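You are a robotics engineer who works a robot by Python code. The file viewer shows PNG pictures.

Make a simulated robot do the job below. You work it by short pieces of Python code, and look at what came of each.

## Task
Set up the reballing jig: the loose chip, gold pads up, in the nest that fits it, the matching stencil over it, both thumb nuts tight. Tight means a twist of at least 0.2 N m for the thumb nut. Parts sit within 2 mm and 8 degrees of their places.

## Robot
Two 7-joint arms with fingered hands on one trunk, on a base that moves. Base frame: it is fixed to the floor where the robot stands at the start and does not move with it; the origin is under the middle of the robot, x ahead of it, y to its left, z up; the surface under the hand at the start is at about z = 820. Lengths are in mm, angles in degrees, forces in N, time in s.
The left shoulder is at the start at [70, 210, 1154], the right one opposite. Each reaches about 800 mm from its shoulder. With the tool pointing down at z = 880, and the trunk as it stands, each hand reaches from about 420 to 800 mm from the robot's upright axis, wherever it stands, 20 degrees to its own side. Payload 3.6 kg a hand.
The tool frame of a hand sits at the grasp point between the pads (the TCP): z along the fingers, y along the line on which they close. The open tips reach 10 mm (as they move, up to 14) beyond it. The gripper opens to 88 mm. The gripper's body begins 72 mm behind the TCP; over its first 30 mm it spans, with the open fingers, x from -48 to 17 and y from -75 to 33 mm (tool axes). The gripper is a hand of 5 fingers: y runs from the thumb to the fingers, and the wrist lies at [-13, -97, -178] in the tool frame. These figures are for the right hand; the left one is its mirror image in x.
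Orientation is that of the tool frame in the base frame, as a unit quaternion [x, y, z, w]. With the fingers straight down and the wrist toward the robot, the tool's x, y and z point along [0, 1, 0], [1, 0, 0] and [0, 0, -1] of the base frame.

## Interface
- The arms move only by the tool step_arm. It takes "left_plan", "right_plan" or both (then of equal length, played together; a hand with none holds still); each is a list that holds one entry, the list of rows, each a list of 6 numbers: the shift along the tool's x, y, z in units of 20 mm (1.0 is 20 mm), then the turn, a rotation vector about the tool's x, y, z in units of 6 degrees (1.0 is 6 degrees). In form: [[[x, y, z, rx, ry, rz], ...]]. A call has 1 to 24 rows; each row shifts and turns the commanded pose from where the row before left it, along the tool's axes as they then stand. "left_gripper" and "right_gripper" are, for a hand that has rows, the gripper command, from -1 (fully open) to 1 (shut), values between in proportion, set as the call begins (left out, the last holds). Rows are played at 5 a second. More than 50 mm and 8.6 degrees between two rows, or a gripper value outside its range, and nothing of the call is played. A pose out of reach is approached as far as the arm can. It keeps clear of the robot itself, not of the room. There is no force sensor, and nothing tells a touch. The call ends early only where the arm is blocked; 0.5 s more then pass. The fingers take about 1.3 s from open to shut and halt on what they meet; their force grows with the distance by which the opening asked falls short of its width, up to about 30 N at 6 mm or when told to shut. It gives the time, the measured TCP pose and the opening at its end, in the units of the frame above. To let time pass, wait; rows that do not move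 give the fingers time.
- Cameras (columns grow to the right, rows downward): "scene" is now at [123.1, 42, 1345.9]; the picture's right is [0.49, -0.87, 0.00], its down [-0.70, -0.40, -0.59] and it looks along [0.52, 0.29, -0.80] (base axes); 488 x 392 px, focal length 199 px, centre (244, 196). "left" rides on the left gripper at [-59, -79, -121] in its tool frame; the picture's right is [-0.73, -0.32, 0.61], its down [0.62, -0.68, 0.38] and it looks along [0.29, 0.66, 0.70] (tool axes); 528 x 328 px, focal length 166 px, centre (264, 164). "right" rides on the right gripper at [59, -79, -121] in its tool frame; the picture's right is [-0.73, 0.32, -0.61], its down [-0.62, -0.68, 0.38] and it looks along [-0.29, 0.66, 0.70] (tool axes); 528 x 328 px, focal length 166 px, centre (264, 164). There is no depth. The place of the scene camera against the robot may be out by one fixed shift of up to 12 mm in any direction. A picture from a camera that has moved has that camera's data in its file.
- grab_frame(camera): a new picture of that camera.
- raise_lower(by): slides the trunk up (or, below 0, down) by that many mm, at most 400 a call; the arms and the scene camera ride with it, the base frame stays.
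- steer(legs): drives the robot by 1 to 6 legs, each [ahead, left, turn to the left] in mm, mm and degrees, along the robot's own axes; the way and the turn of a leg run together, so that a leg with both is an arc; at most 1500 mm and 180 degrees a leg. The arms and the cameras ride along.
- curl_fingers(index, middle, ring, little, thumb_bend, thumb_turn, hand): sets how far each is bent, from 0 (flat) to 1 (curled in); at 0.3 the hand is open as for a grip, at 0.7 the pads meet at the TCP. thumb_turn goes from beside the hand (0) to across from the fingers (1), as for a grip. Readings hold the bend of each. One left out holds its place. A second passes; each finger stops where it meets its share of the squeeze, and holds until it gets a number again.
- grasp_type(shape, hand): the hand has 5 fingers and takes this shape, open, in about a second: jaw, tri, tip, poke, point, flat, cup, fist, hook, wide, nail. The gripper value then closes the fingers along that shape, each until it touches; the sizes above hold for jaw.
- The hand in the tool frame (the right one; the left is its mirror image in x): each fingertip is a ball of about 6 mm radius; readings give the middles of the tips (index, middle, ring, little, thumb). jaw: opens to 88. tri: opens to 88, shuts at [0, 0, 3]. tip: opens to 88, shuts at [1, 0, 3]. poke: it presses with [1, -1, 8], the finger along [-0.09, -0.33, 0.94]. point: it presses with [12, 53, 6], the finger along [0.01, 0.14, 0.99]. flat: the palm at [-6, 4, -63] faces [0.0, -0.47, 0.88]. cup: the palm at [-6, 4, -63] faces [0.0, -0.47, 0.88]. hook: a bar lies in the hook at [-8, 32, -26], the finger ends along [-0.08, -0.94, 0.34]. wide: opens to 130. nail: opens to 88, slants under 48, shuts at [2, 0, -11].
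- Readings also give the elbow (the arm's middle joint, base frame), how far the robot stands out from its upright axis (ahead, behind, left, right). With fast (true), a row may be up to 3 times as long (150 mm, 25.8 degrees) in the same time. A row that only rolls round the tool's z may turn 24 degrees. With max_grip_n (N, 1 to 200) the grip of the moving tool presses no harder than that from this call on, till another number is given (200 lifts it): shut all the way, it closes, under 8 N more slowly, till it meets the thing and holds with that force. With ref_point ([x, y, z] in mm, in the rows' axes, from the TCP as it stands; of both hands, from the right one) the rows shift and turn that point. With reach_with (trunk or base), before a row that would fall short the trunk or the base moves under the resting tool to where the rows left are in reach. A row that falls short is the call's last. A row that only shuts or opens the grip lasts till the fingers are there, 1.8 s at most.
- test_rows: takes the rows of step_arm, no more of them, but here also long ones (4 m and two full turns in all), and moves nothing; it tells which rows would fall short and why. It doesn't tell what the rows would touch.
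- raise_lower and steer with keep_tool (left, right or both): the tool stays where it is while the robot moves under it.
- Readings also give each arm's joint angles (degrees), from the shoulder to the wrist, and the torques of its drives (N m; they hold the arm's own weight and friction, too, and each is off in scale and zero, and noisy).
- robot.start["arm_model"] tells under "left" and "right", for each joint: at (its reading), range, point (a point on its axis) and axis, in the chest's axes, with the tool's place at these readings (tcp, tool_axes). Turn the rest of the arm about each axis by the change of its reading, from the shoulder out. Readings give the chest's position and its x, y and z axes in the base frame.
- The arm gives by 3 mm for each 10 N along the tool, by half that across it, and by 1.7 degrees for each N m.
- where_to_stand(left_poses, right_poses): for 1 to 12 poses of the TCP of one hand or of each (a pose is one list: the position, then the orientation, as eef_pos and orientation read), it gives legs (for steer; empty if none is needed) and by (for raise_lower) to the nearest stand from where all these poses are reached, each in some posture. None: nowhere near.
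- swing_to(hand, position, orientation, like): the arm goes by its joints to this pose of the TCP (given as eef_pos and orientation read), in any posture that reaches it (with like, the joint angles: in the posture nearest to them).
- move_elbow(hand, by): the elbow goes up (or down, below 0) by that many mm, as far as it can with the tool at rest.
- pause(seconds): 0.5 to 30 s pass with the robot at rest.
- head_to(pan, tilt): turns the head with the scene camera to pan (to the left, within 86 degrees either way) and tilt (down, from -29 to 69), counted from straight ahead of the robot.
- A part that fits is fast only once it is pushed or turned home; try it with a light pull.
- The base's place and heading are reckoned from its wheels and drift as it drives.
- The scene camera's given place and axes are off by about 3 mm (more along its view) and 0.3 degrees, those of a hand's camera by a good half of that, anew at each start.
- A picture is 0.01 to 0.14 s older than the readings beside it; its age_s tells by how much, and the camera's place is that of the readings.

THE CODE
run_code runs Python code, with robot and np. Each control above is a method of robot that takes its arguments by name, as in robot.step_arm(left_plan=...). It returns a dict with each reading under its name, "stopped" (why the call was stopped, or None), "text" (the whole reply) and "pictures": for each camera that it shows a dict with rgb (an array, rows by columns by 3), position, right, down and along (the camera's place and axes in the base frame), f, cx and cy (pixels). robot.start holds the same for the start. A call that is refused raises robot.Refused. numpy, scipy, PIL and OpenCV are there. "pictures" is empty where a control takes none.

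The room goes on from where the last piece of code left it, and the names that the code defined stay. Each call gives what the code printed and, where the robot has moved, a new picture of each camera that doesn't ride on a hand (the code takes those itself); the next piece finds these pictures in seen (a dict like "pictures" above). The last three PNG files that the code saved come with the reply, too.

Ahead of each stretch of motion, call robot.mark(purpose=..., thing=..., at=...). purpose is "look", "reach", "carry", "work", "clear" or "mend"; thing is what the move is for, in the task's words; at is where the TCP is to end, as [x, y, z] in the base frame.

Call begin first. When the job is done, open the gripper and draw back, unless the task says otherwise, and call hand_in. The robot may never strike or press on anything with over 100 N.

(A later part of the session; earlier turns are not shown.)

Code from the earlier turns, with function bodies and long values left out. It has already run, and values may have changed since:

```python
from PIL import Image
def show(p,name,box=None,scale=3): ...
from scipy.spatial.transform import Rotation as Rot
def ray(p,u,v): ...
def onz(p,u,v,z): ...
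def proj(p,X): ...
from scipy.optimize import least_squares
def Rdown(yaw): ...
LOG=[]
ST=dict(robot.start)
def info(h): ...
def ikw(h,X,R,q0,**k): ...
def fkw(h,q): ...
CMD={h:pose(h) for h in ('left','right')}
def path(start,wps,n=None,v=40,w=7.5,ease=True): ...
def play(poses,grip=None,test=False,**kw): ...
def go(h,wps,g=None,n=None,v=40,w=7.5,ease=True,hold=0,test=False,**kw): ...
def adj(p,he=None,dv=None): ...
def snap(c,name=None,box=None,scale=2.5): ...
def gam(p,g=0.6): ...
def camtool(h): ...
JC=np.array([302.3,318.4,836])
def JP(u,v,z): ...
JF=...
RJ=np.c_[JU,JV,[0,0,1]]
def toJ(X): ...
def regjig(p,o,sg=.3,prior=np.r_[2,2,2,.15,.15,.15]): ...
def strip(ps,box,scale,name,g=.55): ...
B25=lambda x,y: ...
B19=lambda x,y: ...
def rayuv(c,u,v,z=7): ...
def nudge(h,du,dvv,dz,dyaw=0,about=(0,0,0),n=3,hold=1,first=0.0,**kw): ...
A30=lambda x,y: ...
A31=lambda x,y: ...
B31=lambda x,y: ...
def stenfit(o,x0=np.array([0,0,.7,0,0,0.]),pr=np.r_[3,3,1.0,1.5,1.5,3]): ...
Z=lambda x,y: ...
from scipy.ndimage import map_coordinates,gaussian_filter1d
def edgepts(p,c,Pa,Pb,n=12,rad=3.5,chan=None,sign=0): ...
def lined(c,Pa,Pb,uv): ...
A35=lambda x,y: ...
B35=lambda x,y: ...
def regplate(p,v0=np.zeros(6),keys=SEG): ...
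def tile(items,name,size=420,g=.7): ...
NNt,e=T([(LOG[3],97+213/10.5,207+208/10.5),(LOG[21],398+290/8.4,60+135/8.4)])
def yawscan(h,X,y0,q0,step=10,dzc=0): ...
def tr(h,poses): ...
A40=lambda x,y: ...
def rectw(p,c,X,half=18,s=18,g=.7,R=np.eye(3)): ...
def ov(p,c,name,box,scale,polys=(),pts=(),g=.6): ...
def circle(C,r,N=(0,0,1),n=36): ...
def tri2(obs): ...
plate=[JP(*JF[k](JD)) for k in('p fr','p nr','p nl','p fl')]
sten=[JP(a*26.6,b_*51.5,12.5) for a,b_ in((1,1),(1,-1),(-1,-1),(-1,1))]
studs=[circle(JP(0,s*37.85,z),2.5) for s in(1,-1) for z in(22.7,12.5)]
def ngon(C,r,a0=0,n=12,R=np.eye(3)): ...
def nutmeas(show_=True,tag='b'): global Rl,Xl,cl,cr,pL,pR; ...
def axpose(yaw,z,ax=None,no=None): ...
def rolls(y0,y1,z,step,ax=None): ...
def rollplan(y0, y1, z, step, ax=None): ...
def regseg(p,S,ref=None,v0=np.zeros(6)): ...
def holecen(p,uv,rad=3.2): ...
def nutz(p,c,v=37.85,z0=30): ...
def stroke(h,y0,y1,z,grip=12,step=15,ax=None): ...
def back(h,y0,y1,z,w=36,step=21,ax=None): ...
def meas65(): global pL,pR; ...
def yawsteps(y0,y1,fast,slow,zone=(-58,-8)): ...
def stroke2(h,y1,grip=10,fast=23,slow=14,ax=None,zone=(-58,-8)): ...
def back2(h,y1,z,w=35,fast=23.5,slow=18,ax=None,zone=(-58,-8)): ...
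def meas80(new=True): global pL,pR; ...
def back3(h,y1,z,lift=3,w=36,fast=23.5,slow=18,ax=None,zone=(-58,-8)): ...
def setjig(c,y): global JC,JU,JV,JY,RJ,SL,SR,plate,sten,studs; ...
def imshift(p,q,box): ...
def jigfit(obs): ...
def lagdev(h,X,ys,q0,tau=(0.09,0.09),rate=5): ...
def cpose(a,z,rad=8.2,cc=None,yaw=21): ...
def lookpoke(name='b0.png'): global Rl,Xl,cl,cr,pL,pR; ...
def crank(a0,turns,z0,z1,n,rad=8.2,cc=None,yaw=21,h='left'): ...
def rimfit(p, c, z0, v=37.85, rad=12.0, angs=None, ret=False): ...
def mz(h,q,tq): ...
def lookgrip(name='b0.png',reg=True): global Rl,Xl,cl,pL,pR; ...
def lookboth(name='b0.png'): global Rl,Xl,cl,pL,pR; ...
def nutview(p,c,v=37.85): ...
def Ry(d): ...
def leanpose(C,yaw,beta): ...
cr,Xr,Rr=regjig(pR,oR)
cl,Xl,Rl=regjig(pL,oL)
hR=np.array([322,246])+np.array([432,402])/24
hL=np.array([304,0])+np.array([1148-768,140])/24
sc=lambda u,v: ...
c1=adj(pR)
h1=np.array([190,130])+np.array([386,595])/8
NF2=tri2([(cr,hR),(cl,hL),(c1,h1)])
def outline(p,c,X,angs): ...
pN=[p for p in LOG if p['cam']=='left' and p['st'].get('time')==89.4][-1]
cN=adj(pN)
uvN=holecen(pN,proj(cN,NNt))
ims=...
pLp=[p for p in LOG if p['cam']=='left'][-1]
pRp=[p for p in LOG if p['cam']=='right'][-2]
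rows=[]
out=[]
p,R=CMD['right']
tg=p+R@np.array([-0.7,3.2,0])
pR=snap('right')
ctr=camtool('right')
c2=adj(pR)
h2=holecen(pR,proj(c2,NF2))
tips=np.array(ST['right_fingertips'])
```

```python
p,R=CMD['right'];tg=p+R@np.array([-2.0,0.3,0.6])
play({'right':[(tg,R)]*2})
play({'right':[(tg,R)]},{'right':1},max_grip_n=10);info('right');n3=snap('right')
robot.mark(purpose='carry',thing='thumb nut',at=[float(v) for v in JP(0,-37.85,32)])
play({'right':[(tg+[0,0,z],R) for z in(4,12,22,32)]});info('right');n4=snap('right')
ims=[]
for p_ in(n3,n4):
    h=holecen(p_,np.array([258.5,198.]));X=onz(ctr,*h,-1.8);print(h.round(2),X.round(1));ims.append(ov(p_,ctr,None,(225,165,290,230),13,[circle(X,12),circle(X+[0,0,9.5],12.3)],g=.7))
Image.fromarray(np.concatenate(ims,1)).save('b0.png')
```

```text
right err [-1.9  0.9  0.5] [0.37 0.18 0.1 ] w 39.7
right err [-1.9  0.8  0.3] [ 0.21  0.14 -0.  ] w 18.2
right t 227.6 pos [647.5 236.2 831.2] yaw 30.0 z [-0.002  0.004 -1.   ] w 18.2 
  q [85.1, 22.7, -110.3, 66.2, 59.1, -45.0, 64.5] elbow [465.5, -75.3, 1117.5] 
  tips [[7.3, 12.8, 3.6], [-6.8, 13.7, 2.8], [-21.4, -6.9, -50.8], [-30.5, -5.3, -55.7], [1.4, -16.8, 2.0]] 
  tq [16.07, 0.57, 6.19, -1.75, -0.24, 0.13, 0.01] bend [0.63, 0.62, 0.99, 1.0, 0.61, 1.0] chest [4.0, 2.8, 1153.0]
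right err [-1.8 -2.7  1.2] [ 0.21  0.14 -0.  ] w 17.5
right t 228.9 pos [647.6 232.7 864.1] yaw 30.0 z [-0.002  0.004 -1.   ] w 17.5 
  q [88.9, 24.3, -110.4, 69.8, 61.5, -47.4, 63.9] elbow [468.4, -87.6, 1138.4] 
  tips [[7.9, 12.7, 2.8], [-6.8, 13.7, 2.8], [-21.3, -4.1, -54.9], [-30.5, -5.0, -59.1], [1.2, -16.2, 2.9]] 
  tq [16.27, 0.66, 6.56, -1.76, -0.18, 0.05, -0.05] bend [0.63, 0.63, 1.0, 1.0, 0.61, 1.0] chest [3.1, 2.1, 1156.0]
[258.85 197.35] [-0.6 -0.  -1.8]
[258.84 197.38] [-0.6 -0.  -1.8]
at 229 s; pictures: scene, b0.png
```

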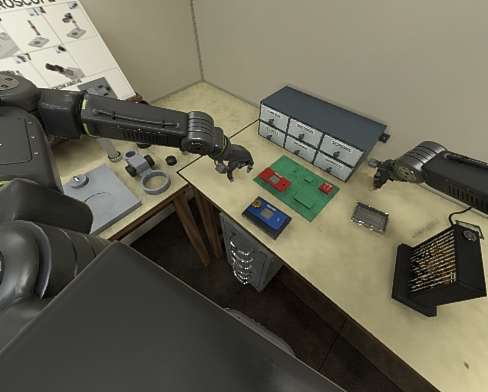

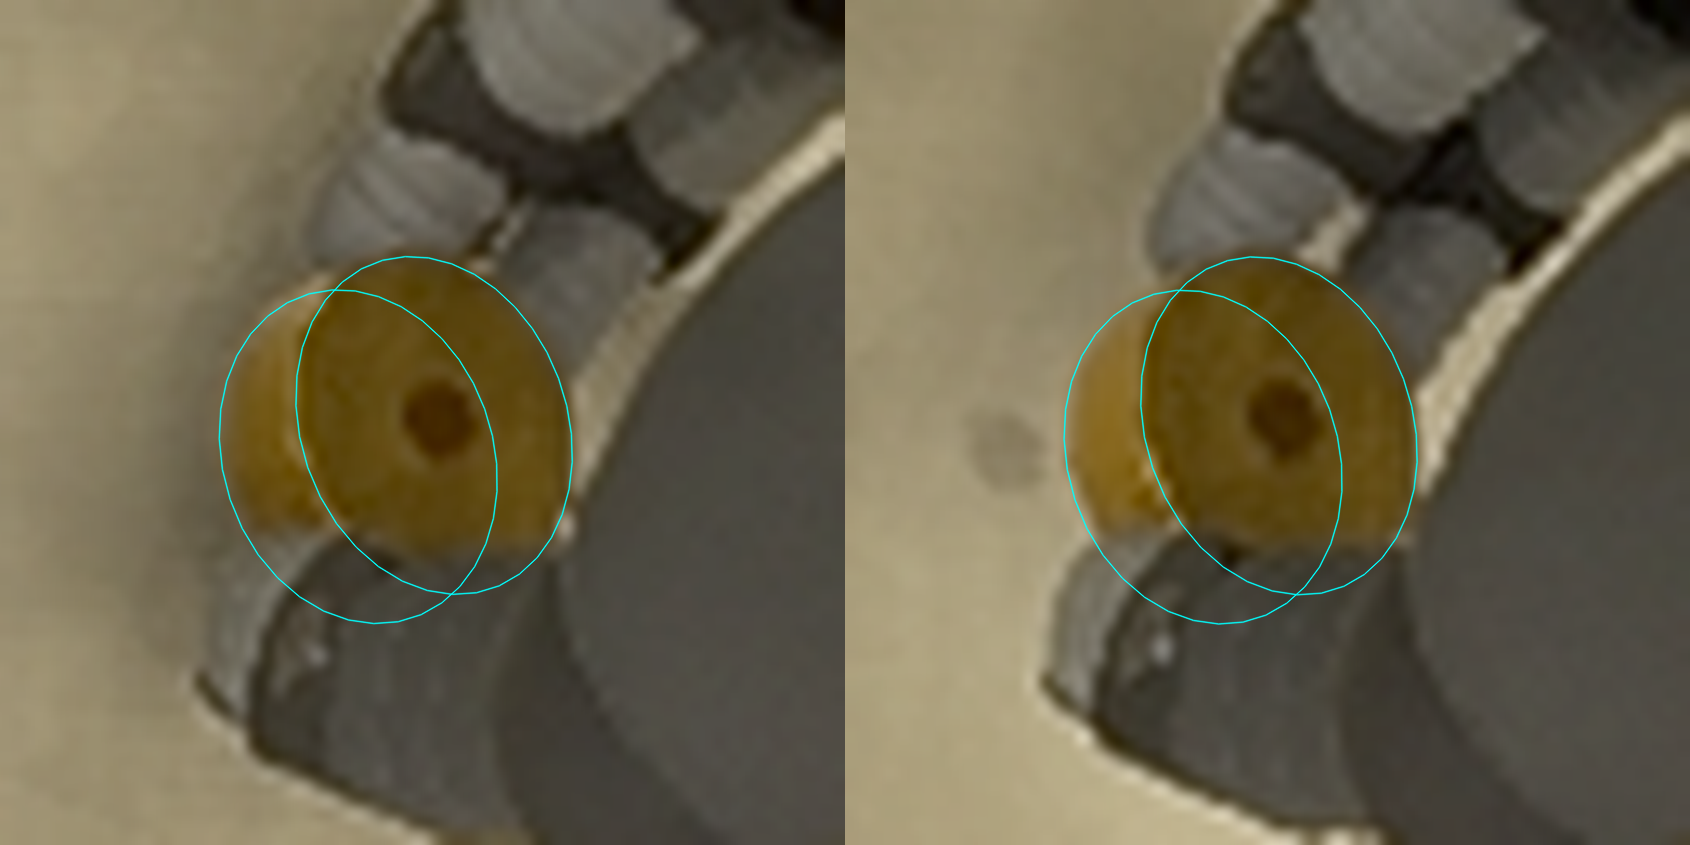

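```python
wps=[((600,218,900),Rdown(35)),((480,225,912),Rdown(55)),((350,275,900),Rdown(85)),(JP(0,-37.85,50),Rdown(90))]
q=np.array(ST['right_joint angles'])
for (X,R) in path(CMD['right'],wps,n=14,ease=False): q,e=ikw('right',X,R,q,it=60,margin=1)
q90=q.copy()
for ys in (range(90,140,12),range(90,-40,-12)):
    q=q90.copy()
    for y in ys:
        q,e=ikw('right',JP(0,-37.85,30),Rdown(y),q,it=60,margin=1);p,R_,ps=fkw('right',q);print(y,q.round(0),round(e,1),'elbow',ps[3].round(0),'wrist',ps[5].round(0),'cam',(p+R_@[59,-79,-121]).round(0))
go('right',wps,v=32,w=6,hold=2);info('right')
pR=snap('right','b0.png',(170,70,340,270),6);pL=snap('left','b1.png',(360,10,528,190),7)
```

```text
90 [  91.   16. -112.  111.   51.  -43.   55.] 0.0 elbow [ 460.  -45. 1150.] wrist [ 323.  191. 1044.] cam [251. 208. 987.]
102 [  95.   15. -117.  108.   63.  -31.   37.] 0.0 elbow [ 458.  -41. 1171.] wrist [ 342.  195. 1044.] cam [269. 198. 987.]
114 [ 100.   13. -122.  104.   87.  -22.    9.] 0.1 elbow [ 452.  -30. 1194.] wrist [ 361.  204. 1044.] cam [288. 191. 987.]
126 [  95.   14. -116.   99.  106.  -29.  -23.] 0.2 elbow [ 456.  -37. 1167.] wrist [ 377.  216. 1044.] cam [309. 189. 987.]
138 [  89.   14. -109.   93.  114.  -40.  -44.] 0.0 elbow [ 456.  -36. 1141.] wrist [ 390.  232. 1044.] cam [329. 191. 987.]
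90 [  91.   16. -112.  111.   51.  -43.   55.] 0.0 elbow [ 460.  -45. 1150.] wrist [ 323.  191. 1044.] cam [251. 208. 987.]
78 [  88.   15. -109.  113.   44.  -54.   69.] 0.1 elbow [ 457.  -40. 1136.] wrist [ 302.  190. 1044.] cam [236. 222. 987.]
66 [  86.   13. -108.  114.   41.  -64.   81.] 0.1 elbow [ 452.  -30. 1126.] wrist [ 282.  194. 1044.] cam [224. 239. 987.]
54 [  84.   10. -106.  113.   40.  -74.   92.] 0.0 elbow [ 445.  -16. 1117.] wrist [ 263.  202. 1044.] cam [216. 258. 987.]
42 [  88.    5. -110.  111.   43.  -80.  106.] 0.0 elbow [ 434.    9. 1136.] wrist [ 246.  213. 1044.] cam [212. 278. 987.]
30 [  97.   -2. -117.  109.   53.  -79.  122.] 0.1 elbow [ 412.   41. 1179.] wrist [ 232.  228. 1044.] cam [212. 299. 987.]
18 [ 102.   -9. -120.  105.   63.  -80.  134.] 0.0 elbow [ 388.   64. 1202.] wrist [ 222.  246. 1044.] cam [217. 319. 987.]
6 [ 105.  -14. -123.  100.   73.  -80.  142.] 0.0 elbow [ 365.   83. 1217.] wrist [ 215.  265. 1044.] cam [225. 338. 987.]
-6 [ 108.  -19. -125.   95.   84.  -80.  149.] 0.0 elbow [ 344.   97. 1225.] wrist [ 212.  285. 1044.] cam [238. 354. 987.]
-18 [ 109.  -22. -127.   90.   93.  -80.  154.] 2.8 elbow [ 330.  106. 1229.] wrist [ 216.  303. 1045.] cam [255. 366. 988.]
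-30 [ 109.  -22. -128.   87.  101.  -80.  159.] 12.3 elbow [ 330.  105. 1229.] wrist [ 229.  312. 1049.] cam [278. 368. 992.]
right err [-1.5 -2.1  2.9] [-0.34  0.    0.11] w 16.7
right t 232.7 pos [308.4 285.3 888.9] yaw 90.1 z [ 0.    -0.006 -1.   ] w 16.7 
  q [94.7, 17.4, -111.0, 113.7, 55.0, -43.6, 54.2] elbow [462.0, -51.1, 1167.9] 
  tips [[7.9, 12.7, 2.8], [-6.8, 13.7, 2.8], [-21.3, -4.1, -54.9], [-30.5, -5.0, -59.1], [1.2, -16.2, 2.9]] 
  tq [11.84, 0.08, 7.1, -0.64, -0.24, 0.25, 0.0] bend [0.63, 0.63, 1.0, 1.0, 0.62, 1.0] chest [2.2, 2.7, 1152.9]
at 233 s; pictures: scene, b0.png, b1.png
```

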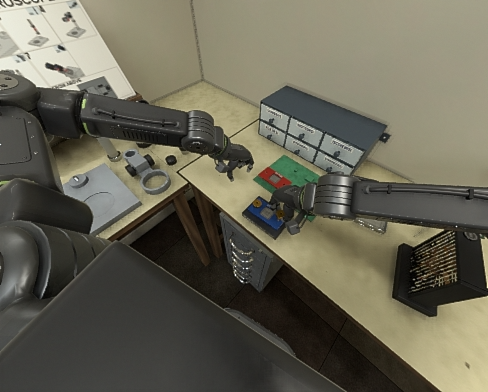

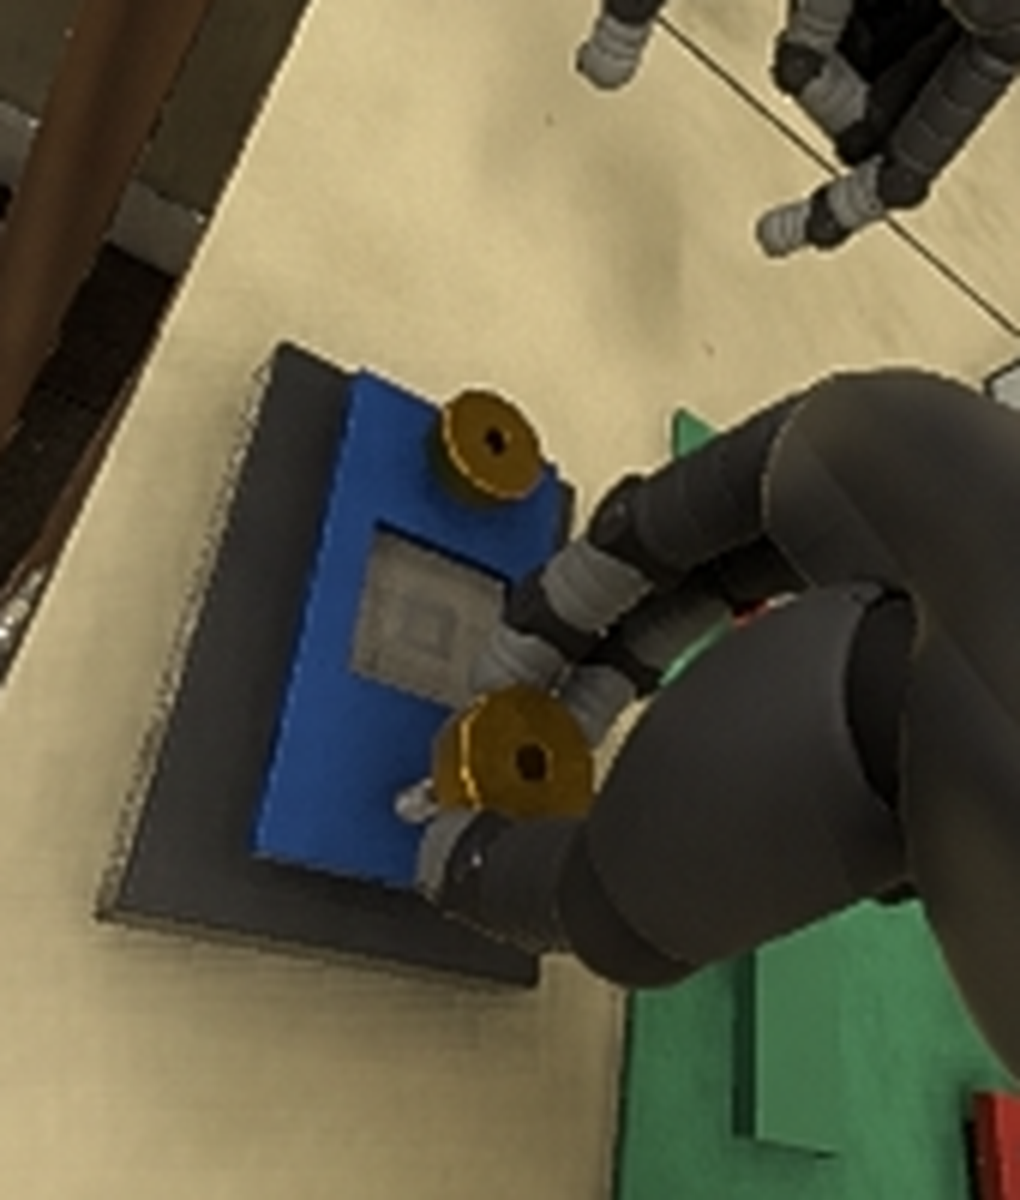

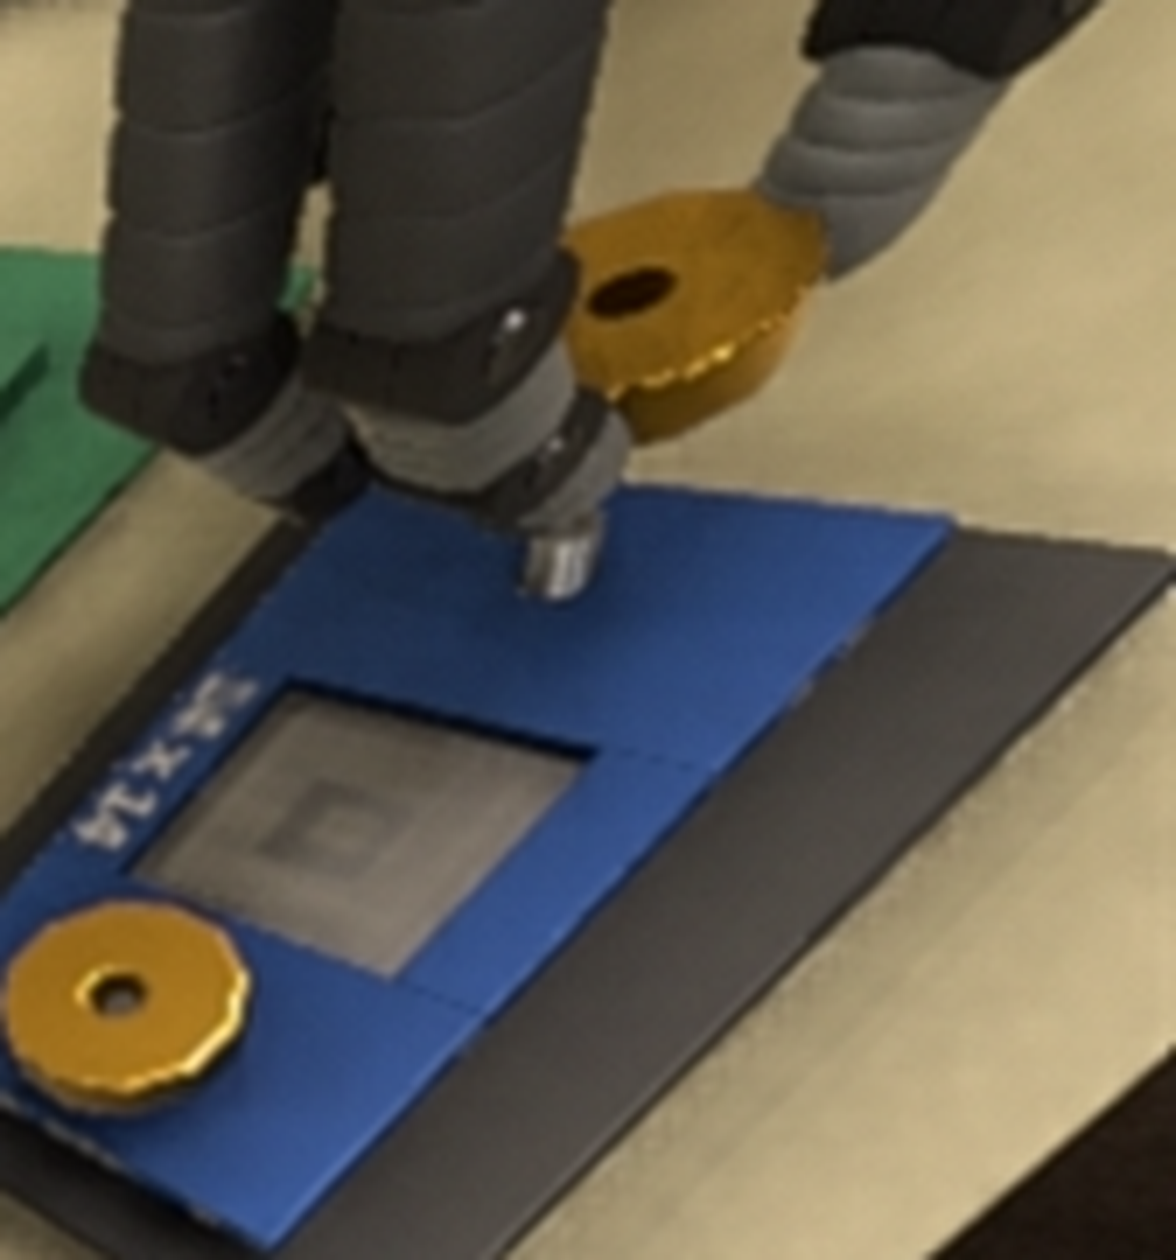

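```python
def regmix(p,S,pts=(),ref=None,v0=np.zeros(6),prior=np.r_[2,2,2,.2,.2,.2],pr=True):
    v=np.array(v0,float)
    for it in range(3):
        c=adj(p,None,v);E={k:edgepts(p,c,JP(*S[k][0]),JP(*S[k][1]),n=8,rad=4 if it==0 else 2.2) for k in S}
        def f(v):
            c=adj(p,None,v)
            r=[(lined(c,JP(*S[k][0]),JP(*S[k][1]),E[k])-(0 if ref is None else ref[k]))/.4 for k in S]
            r+=[(proj(c,JP(*X))-uv)/.2 for X,uv in pts]
            return np.r_[np.concatenate(r),v/prior]
        s=least_squares(f,v,loss='soft_l1');v=s.x
    c=adj(p,None,v)
    if pr: print('dv',v.round(2),'rms',np.sqrt(np.mean(s.fun[:-6]**2)).round(2),{k:lined(c,JP(*S[k][0]),JP(*S[k][1]),E[k]).mean().round(2) for k in S},[(proj(c,JP(*X))-uv).round(2) for X,uv in pts])
    return c,p['tool'][0]+v[:3],Rot.from_rotvec(np.radians(v[3:])).as_matrix()@p['tool'][1]
b=np.array([170,70])
hRl=holecen(pR,b+np.array([494,440])/6,2.4);hRn=holecen(pR,b+np.array([532,763])/6)
oR={'p nl':b+np.array([283,340])/6,'p fl':b+np.array([574,489])/6,'p nr':b+np.array([115,908])/6,'p fr':b+np.array([539,984])/6}
JF['nut l']=lambda D:(0,37.85,27.4);JF['sb r']=lambda D:(0,-37.85,12.5)
oR['nut l']=hRl
cr,Xr,Rr=regjig(pR,oR)
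b=np.array([360,10]);hLl=b+np.array([121,995])/7;hLn=holecen(pL,b+np.array([633,293])/7,6.5)
SEGL={'near':((-41.13,-55,0),(-41.13,55,0)),'right':((-39,-61.04,0),(-26,-61.04,0)),'far':((41.13,-45,0),(41.13,55,0)),'left':((-35,61.04,0),(35,61.04,0))}
cl,Xl,Rl=regmix(pL,SEGL,[((0,37.85,27.4),hLl)])
N2=tri2([(cr,hRn),(cl,hLn)]);print('nut',toJ(N2).round(2),'tool',(Rr.T@(N2-Xr)).round(2),'tcp',toJ(Xr).round(2),'cmd',toJ(CMD['right'][0]).round(2))
ov(pR,cr,'b0.png',(180,120,280,240),9,[plate,sten]+studs+[circle(N2,12)],g=.7)
ov(pL,cl,'b1.png',(330,20,528,220),6,[plate,sten]+studs+[circle(N2,12),circle(N2,2.7),circle(N2-[0,0,9.5],12.3)],g=.7);
```

```text
dv [-0.11  0.8   0.17  0.03  0.03  0.  ] res [-0.1 -0.2  0.1 -0.3  0.4 -0.2 -0.2  0.5 -0.2  0.1]
dv [ 2.76 -2.42 -2.42 -0.21 -0.02  0.08] rms 0.75 {'near': np.float64(0.02), 'right': np.float64(-0.0), 'far': np.float64(0.01), 'left': np.float64(-0.11)} [array([-0.27,  0.22])]
res [array([ 0.01, -0.01]), array([-0.01, -0.02])]
nut [ -0.14 -39.17  52.06] tool [-0.39  0.03 -1.67] tcp [ -0.52 -39.08  50.4 ] cmd [ -0.   -37.85  50.  ]
at 233 s; pictures: b0.png, b1.png
```

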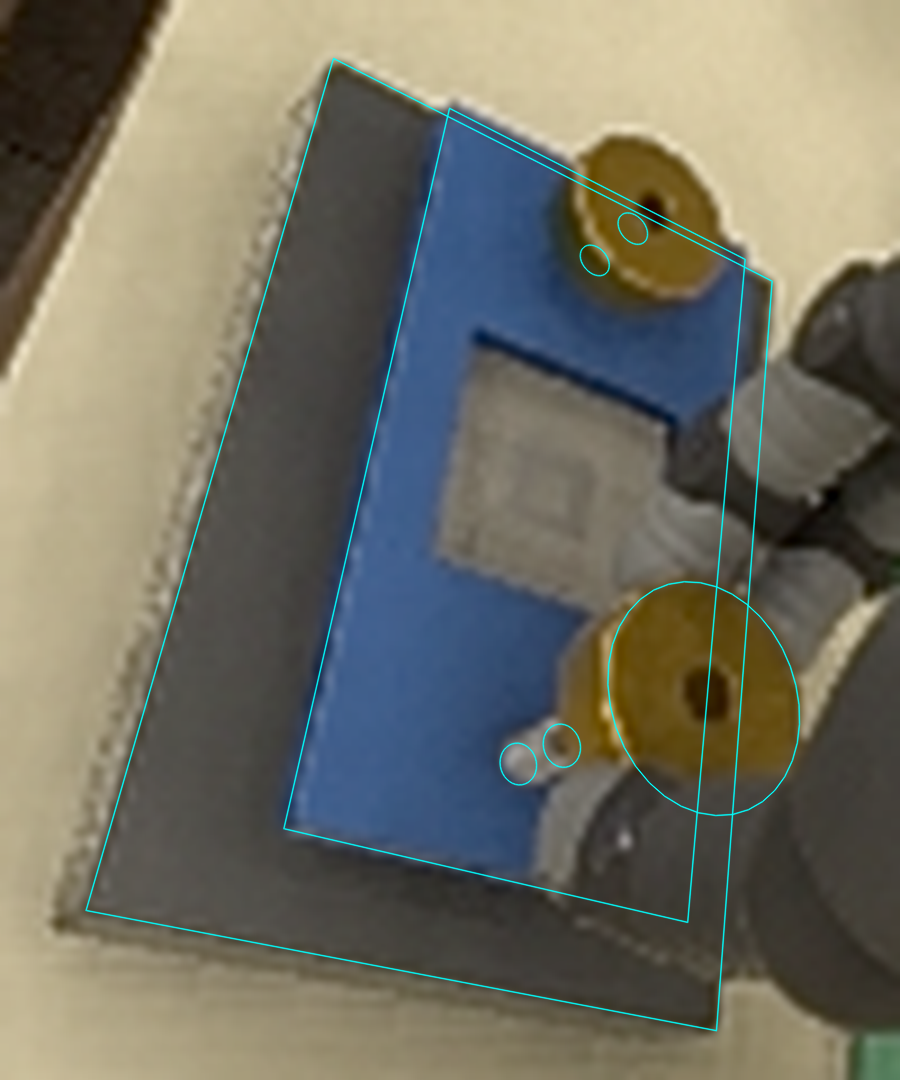

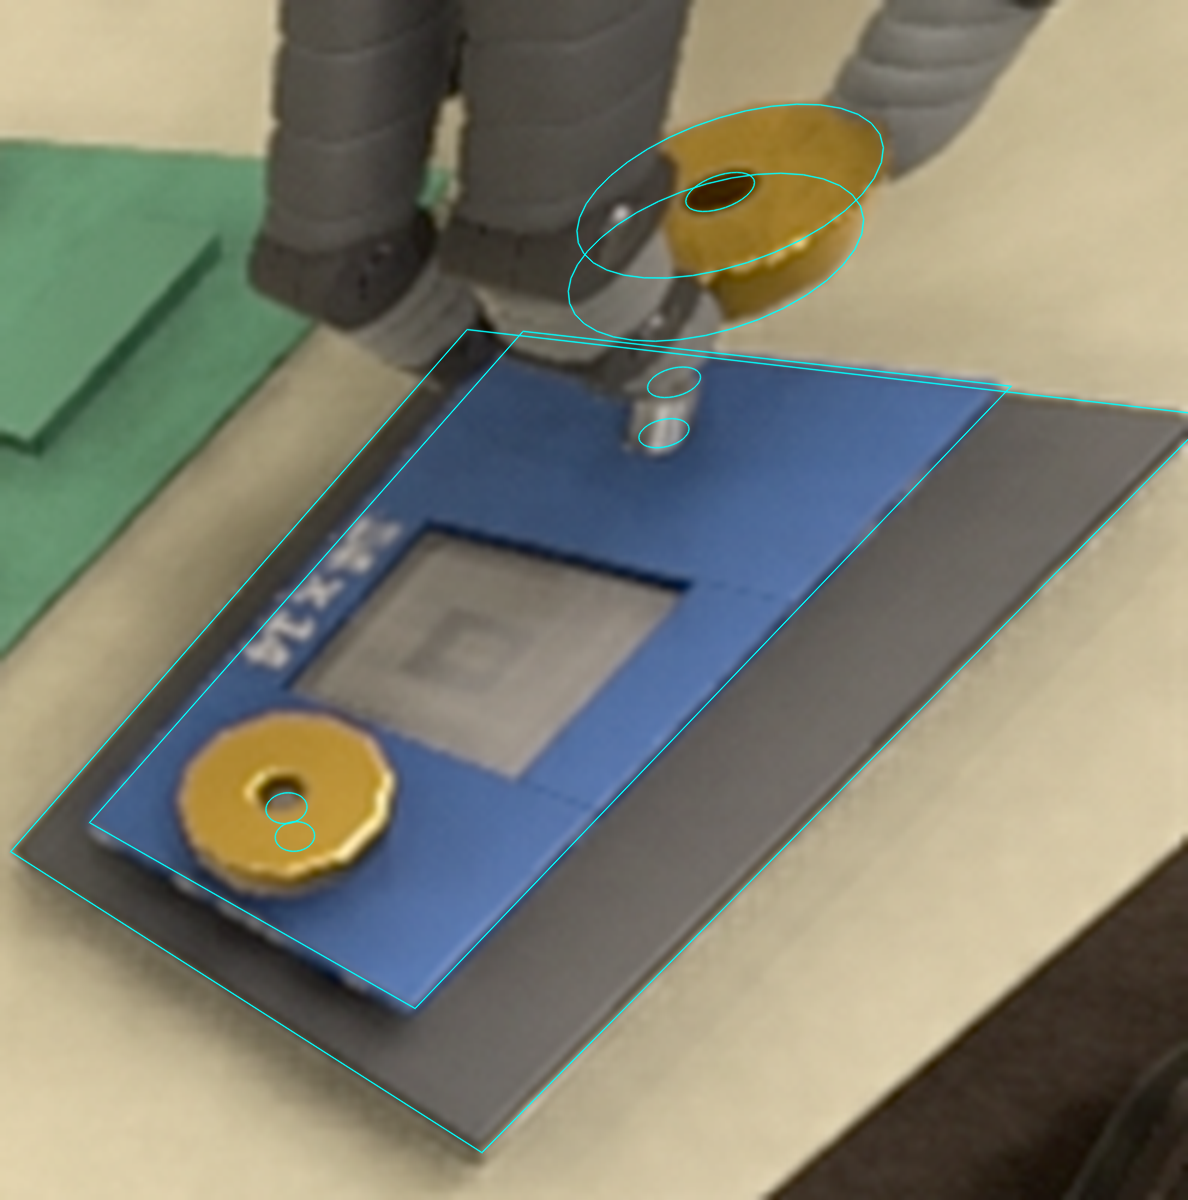

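```python
SEGR={'near':((-41.13,-55,0),(-41.13,55,0)),'left':((-39,61.04,0),(-29,61.04,0)),'right':((-38,-61.04,0),(-8,-61.04,0))}
def mkref(p,c,S): return {k:np.full(8,np.median(lined(c,JP(*S[k][0]),JP(*S[k][1]),edgepts(p,c,JP(*S[k][0]),JP(*S[k][1]),n=8,rad=2.2)))) for k in S}
REFR=mkref(pR,cr,SEGR);print({k:v[0].round(2) for k,v in REFR.items()})
NT2=Rr.T@(N2-Xr);vL=np.array([2.76,-2.42,-2.42,-.21,-.02,.08])
def regR(p,S=None,ref=None):
    S=SEGR if S is None else S;ref=REFR if ref is None else ref
    c=adj(p);h=holecen(p,proj(c,JP(0,37.85,27.4)),2.4)
    return regmix(p,S,[((0,37.85,27.4),h)],ref,pr=False)
def regL(p):
    c=adj(p,None,vL);return regmix(p,SEGL,v0=vL,pr=False)
def look2(name='b0.png',zg=None):
    global pL,pR,cl,cr,Xr,Rr,N2
    pR=snap('right');pL=snap('left');cr,Xr,Rr=regR(pR);cl,_,_=regL(pL)
    N=Xr+Rr@NT2 if zg is None else JP(0,-37.85,zg)
    print('tcp',toJ(Xr).round(2),'cmd',toJ(CMD['right'][0]).round(2),'nut by hand',toJ(Xr+Rr@NT2).round(2))
    try:
        N2=tri2([(cr,holecen(pR,proj(cr,N))),(cl,holecen(pL,proj(cl,N),6.5))]);print('nut tri',toJ(N2).round(2),'in tool',(Rr.T@(N2-Xr)).round(2))
    except Exception as e: print('tri failed',e)
    print('tq',ST['right_joint torques'],'Mz',mz('right',ST['right_joint angles'],ST['right_joint torques']))
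    a=ov(pR,cr,None,(215,165,290,235),12,[circle(N,12),circle(N,2.7)]+studs[2:],g=.7);b_=ov(pL,cl,None,(410,40,495,110),12,[circle(N,12),circle(N,2.7)]+studs[2:],g=.7)
    Image.fromarray(np.concatenate([a,b_],1)).save(name)
robot.mark(purpose='carry',thing='thumb nut',at=[float(v) for v in JP(0,-37.85,30)])
nudge('right',0.3,0.5,-11.5,n=4,hold=2);look2()
```

```text
{'near': np.float64(-0.45), 'left': np.float64(-0.1), 'right': np.float64(0.5)}
right err [-1.2 -2.2  1.4] [-0.34  0.    0.11] w 17.0
tcp [  0.31 -34.69  35.56] cmd [  0.3  -37.35  38.5 ] nut by hand [  0.69 -34.78  37.23]
res [array([2.38, 0.58]), array([2.82, 2.  ])]
nut tri [  3.35 -34.79  37.41] in tool [-2.9   0.91 -1.85]
tq [11.96, 0.82, 6.97, 0.0, -0.29, 0.12, 0.04] Mz (0.042, array([-0.45, -0.11,  0.14]))
at 234 s; pictures: scene, b0.png
```

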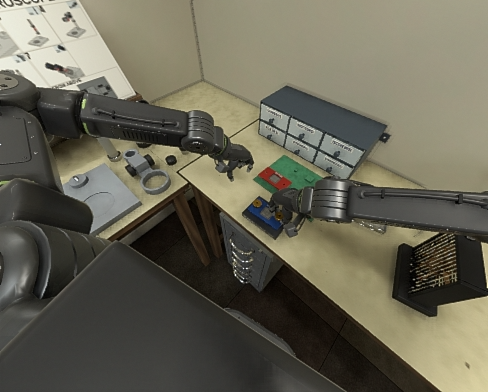

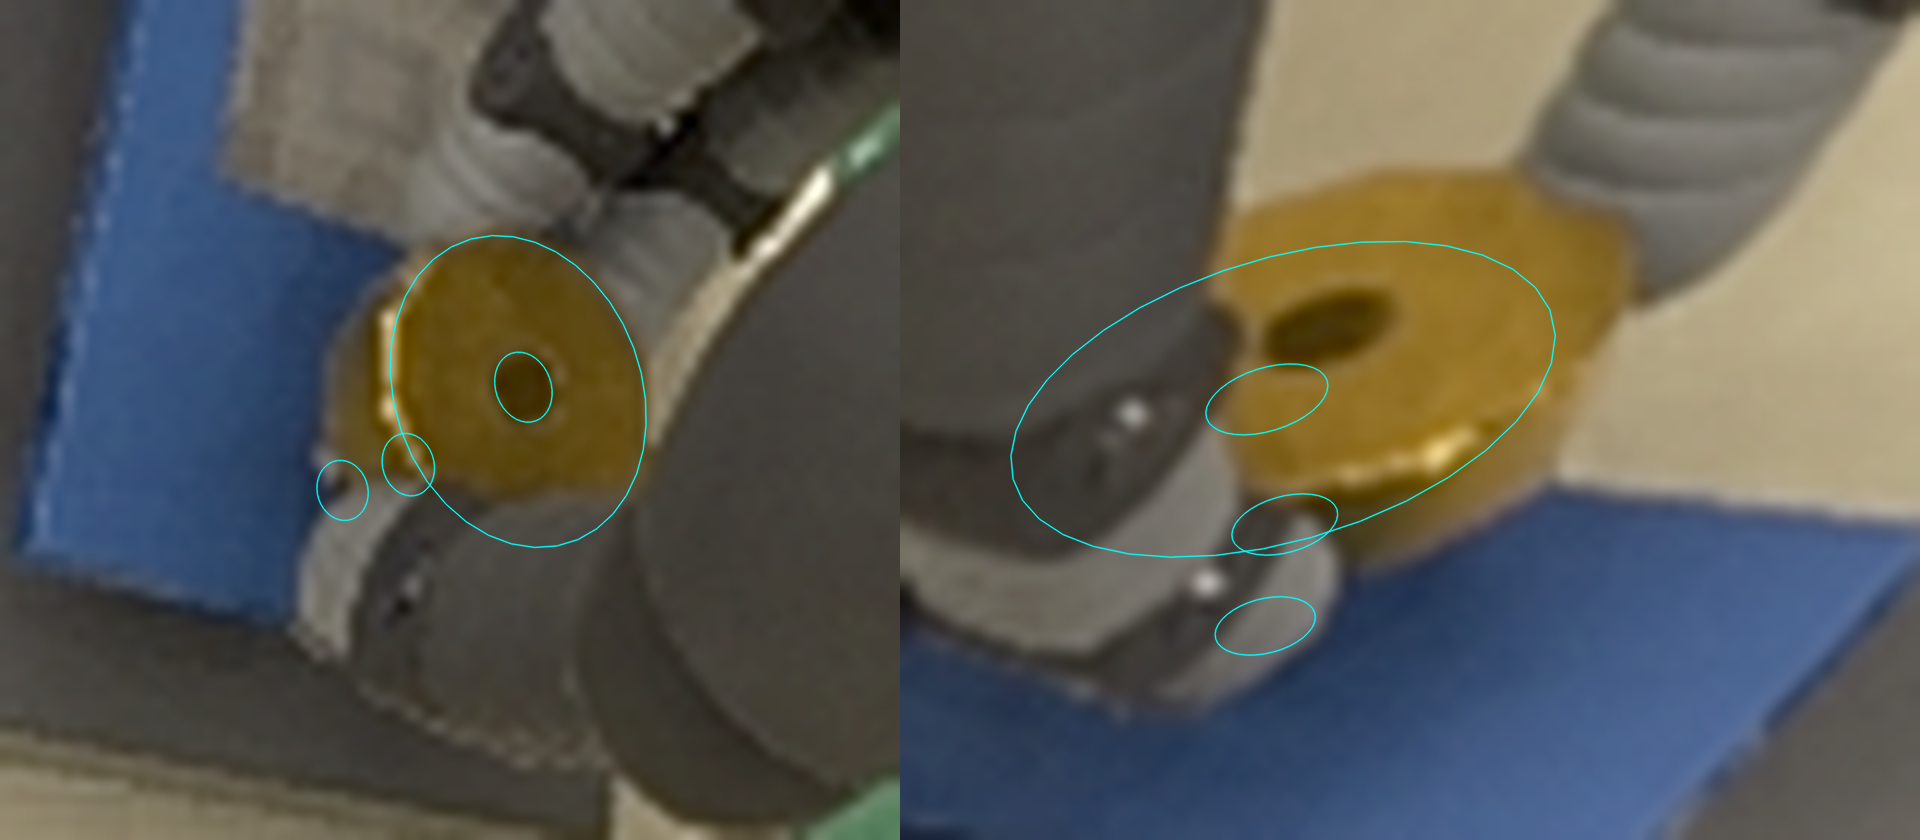

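```python
pRref=[p for p in LOG if p['cam']=='right'][-2];crref,_,_=regjig(pRref,oR)
from scipy.ndimage import gaussian_filter
def patch(u0,u1,v0,v1,z,s=.8):
    U,V=np.meshgrid(np.arange(u0,u1,s),np.arange(v0,v1,s));return np.c_[U.ravel(),V.ravel(),np.full(U.size,z)]
PT={'wnl':patch(-19,-9,9,19,12.5),'wnr':patch(-19,-9,-19,-9,12.5),'snl':patch(-24,-14,48,56,12.5),'snr':patch(-29,-18,-55,-45,12.5),'snear':patch(-28,-22,-40,40,12.5,1.2),
    'pnl':patch(-44,-33,55,66,0),'pnr':patch(-44,-30,-62,-50,0),'nut':patch(-11,11,27,49,27.4,1.0)}
def feat(p):
    im=p['rgb'].astype(float);return [gaussian_filter(im[...,k],.7) for k in(0,2)]
def regphoto(p,pref,cref,keys=None,v0=np.zeros(6),prior=np.r_[2.5,2.5,2.5,.2,.2,.2],PT_=None):
    P=PT if PT_ is None else PT_;keys=list(P) if keys is None else keys
    F0=feat(pref);F1=feat(p)
    def samp(F,c,X):
        uv=proj(c,JC+X@RJ.T)-.5;a=np.concatenate([map_coordinates(f,[uv[:,1],uv[:,0]],order=1,mode='nearest') for f in F]);a=a-a.mean();return a/(np.linalg.norm(a)+1e-9)
    T0={k:samp(F0,cref,P[k]) for k in keys}
    def f(v):
        c=adj(p,None,v);return np.r_[np.concatenate([(samp(F1,c,P[k])-T0[k])*25 for k in keys]),v/prior]
    best=None
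    for d in ([0,0,0],[1.5,0,0],[-1.5,0,0],[0,1.5,0],[0,-1.5,0]):
        s=least_squares(f,np.array(v0,float)+np.r_[d,0,0,0],diff_step=None,x_scale=np.r_[1,1,1,.2,.2,.2])
        if best is None or s.cost<best.cost: best=s
    v=best.x;c=adj(p,None,v);print('dv',v.round(2),{k:round(float(samp(F1,c,P[k])@T0[k]),2) for k in keys})
    return c,p['tool'][0]+v[:3],Rot.from_rotvec(np.radians(v[3:])).as_matrix()@p['tool'][1]
def regR(p,keys=None): return regphoto(p,pRref,crref,keys)
def look2(name='b0.png',zg=None,new=True,keys=None):
    global pL,pR,cl,cr,Xr,Rr,N2
    if new: pR=snap('right');pL=snap('left')
    cr,Xr,Rr=regR(pR,keys);cl,_,_=regL(pL)
    N=Xr+Rr@NT2 if zg is None else JP(0,-37.85,zg)
    print('tcp',toJ(Xr).round(2),'cmd',toJ(CMD['right'][0]).round(2),'nut by hand',toJ(Xr+Rr@NT2).round(2))
    try:
        N2=tri2([(cr,holecen(pR,proj(cr,N))),(cl,holecen(pL,proj(cl,N),6.5))]);print('nut tri',toJ(N2).round(2),'in tool',(Rr.T@(N2-Xr)).round(2))
    except Exception as e: print('tri failed',e)
    print('tq',ST['right_joint torques'],'Mz',mz('right',ST['right_joint angles'],ST['right_joint torques']))
    a=ov(pR,cr,None,(215,165,290,235),12,[circle(N,12),circle(N,2.7)]+studs[2:],g=.7);b_=ov(pL,cl,None,(410,40,495,110),12,[circle(N,12),circle(N,2.7)]+studs[2:],g=.7)
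    Image.fromarray(np.concatenate([a,b_],1)).save(name)
look2(new=False)
```

```text
dv [-0.11  0.8   0.17  0.03  0.03  0.  ] res [-0.1 -0.2  0.1 -0.3  0.4 -0.2 -0.2  0.5 -0.2  0.1]
dv [-0.18 -0.78 -0.67  0.09 -0.02  0.01] {'wnl': 0.99, 'wnr': 0.99, 'snl': 0.99, 'snr': 0.99, 'snear': 0.99, 'pnl': 1.0, 'pnr': 0.98, 'nut': 0.99}
tcp [ -0.46 -37.31  38.07] cmd [  0.3  -37.35  38.5 ] nut by hand [ -0.08 -37.4   39.74]
res [array([ 0.03, -0.  ]), array([0.02, 0.02])]
nut tri [ -0.07 -37.56  39.9 ] in tool [-0.45 -0.12 -1.82]
tq [11.96, 0.82, 6.97, 0.0, -0.29, 0.12, 0.04] Mz (0.042, array([-0.45, -0.11,  0.14]))
at 234 s; pictures: b0.png
```

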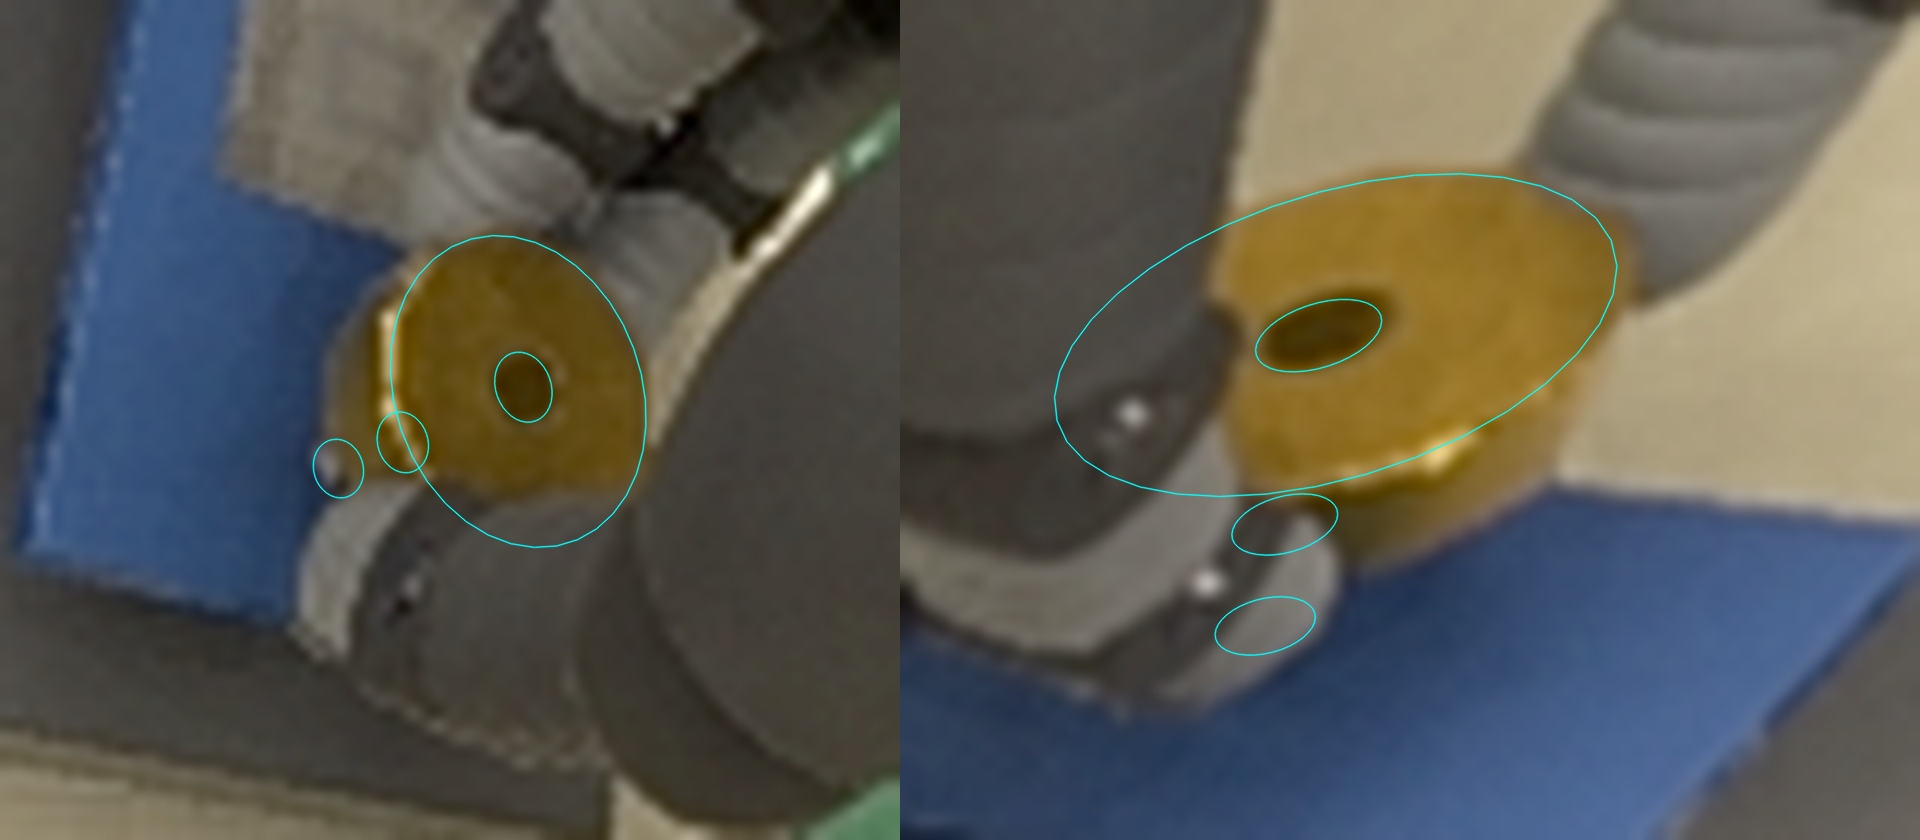

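```python
nudge('right',0.3,0,-9.4,n=5,hold=2);look2();info('right')
```

```text
right err [-2.4 -1.8  1.5] [-0.34  0.    0.11] w 16.3
dv [-0.06  0.6  -0.48 -0.04  0.02  0.  ] {'wnl': 0.99, 'wnr': 0.99, 'snl': 1.0, 'snr': 0.99, 'snear': 0.98, 'pnl': 1.0, 'pnr': 0.98, 'nut': 1.0}
tcp [  0.06 -37.03  29.8 ] cmd [  0.6  -37.35  29.1 ] nut by hand [  0.44 -37.12  31.46]
res [array([-0., -0.]), array([ 0.04, -0.03])]
nut tri [  0.09 -37.53  31.85] in tool [-0.19 -0.47 -2.05]
tq [12.65, 1.78, 6.89, -1.44, -0.57, -0.14, -0.04] Mz (0.011, array([-0.57, -0.48,  0.31]))
right t 235.5 pos [307.9 286.3 866.6] yaw 90.1 z [ 0.    -0.006 -1.   ] w 16.3 
  q [91.6, 16.7, -111.9, 111.9, 51.8, -43.0, 54.6] elbow [458.3, -45.4, 1151.5] 
  tips [[6.9, 13.1, 3.5], [-6.8, 13.7, 2.8], [-21.3, -4.1, -54.9], [-30.5, -5.0, -59.1], [1.2, -16.2, 2.9]] 
  tq [12.65, 1.78, 6.89, -1.44, -0.57, -0.14, -0.04] bend [0.63, 0.62, 1.0, 1.0, 0.62, 1.0] chest [1.6, 2.7, 1152.9]
at 236 s; pictures: scene, b0.png
```

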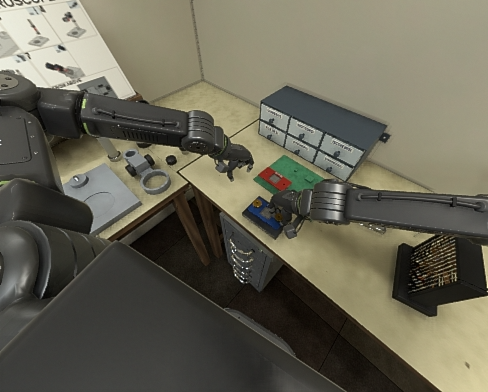

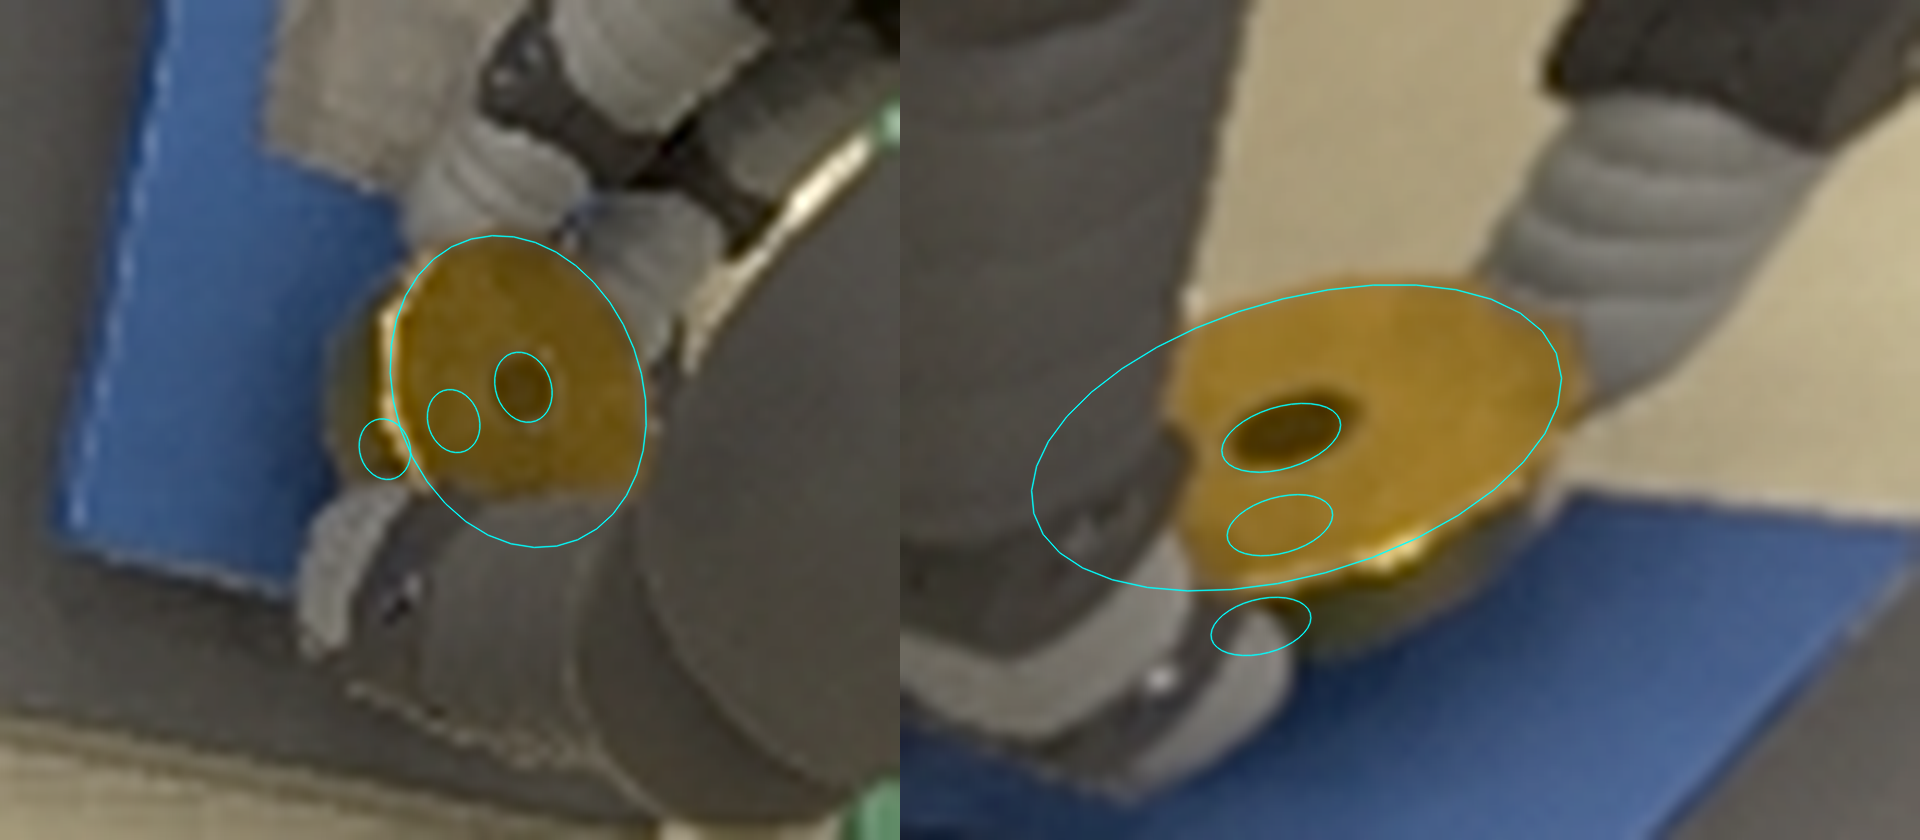

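```python
AXR=np.array([0.1,-37.6]);Pz=lambda z:JP(*AXR,z)
robot.mark(purpose='work',thing='thumb nut',at=[float(v) for v in Pz(27.8)])
ys=np.linspace(90,22,11)[1:];zs=np.minimum(28.5,np.interp(np.arange(10),[0,2,9],[28.5,27.8,27.8]))
play({'right':[(Pz(z),Rdown(y)) for y,z in zip(ys,zs)]});info('right');print('Mz',mz('right',ST['right_joint angles'],ST['right_joint torques']))
def nutzL(p,z0,c=None):
    c=regL(p)[0] if c is None else c
    uv=holecen(p,proj(c,JP(0.1,-37.55,z0)),6.5);zs=np.arange(15,40,.05);d=np.array([np.linalg.norm(proj(c,JP(0.1,-37.55,z))-uv) for z in zs]);i=d.argmin();return round(zs[i],2),round(d[i],2)
print('before',nutzL(pL,32))
pa=snap('left')
play({'right':[(Pz(30),Rdown(22)),(Pz(31.5),Rdown(22))]});info('right');print('Mz',mz('right',ST['right_joint angles'],ST['right_joint torques']))
pb=snap('left');pR=snap('right')
strip([pa,pb],(380,10,528,150),6,'b0.png',.7);show(gam(pR,.7),'b1.png',(130,100,330,280),5)
```

```text
right err [-0.5  0.1  3.2] [ 0.19  0.29 -0.4 ] w 17.6
right t 238.1 pos [309.4 287.8 867. ] yaw 21.6 z [-0.005  0.003 -1.   ] w 17.6 
  q [99.4, -5.2, -117.6, 107.5, 58.5, -81.5, 130.1] elbow [398.6, 53.5, 1189.6] 
  tips [[7.2, 13.9, 2.6], [-6.9, 15.1, 4.1], [-21.3, -4.1, -54.9], [-30.5, -5.0, -59.1], [0.7, -17.1, 1.9]] 
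  tq [10.96, 2.5, 3.48, -0.59, 0.43, -1.47, -0.09] bend [0.63, 0.62, 1.0, 1.0, 0.61, 1.0] chest [1.6, 3.4, 1153.5]
Mz (0.091, array([-0.6 , -1.18,  0.78]))
before (np.float64(31.8), np.float64(0.03))
right err [-1.  -0.4 -1. ] [ 0.09 -0.06 -0.24] w 17.3
right t 239.1 pos [308.9 287.3 866.5] yaw 21.8 z [ 0.001  0.002 -1.   ] w 17.3 
  q [100.1, -5.5, -118.2, 107.9, 58.8, -81.0, 130.7] elbow [399.6, 50.7, 1196.3] 
  tips [[7.9, 14.1, 3.5], [-6.9, 15.1, 4.1], [-21.3, -4.1, -54.9], [-30.5, -5.0, -59.1], [0.7, -17.1, 1.9]] 
  tq [12.63, 3.09, 4.99, -0.4, 0.38, -1.95, -0.15] bend [0.62, 0.62, 1.0, 1.0, 0.61, 1.0] chest [2.1, 4.5, 1154.8]
Mz (0.054, array([-0.96, -1.48,  0.93]))
at 239 s; pictures: scene, b0.png, b1.png
```

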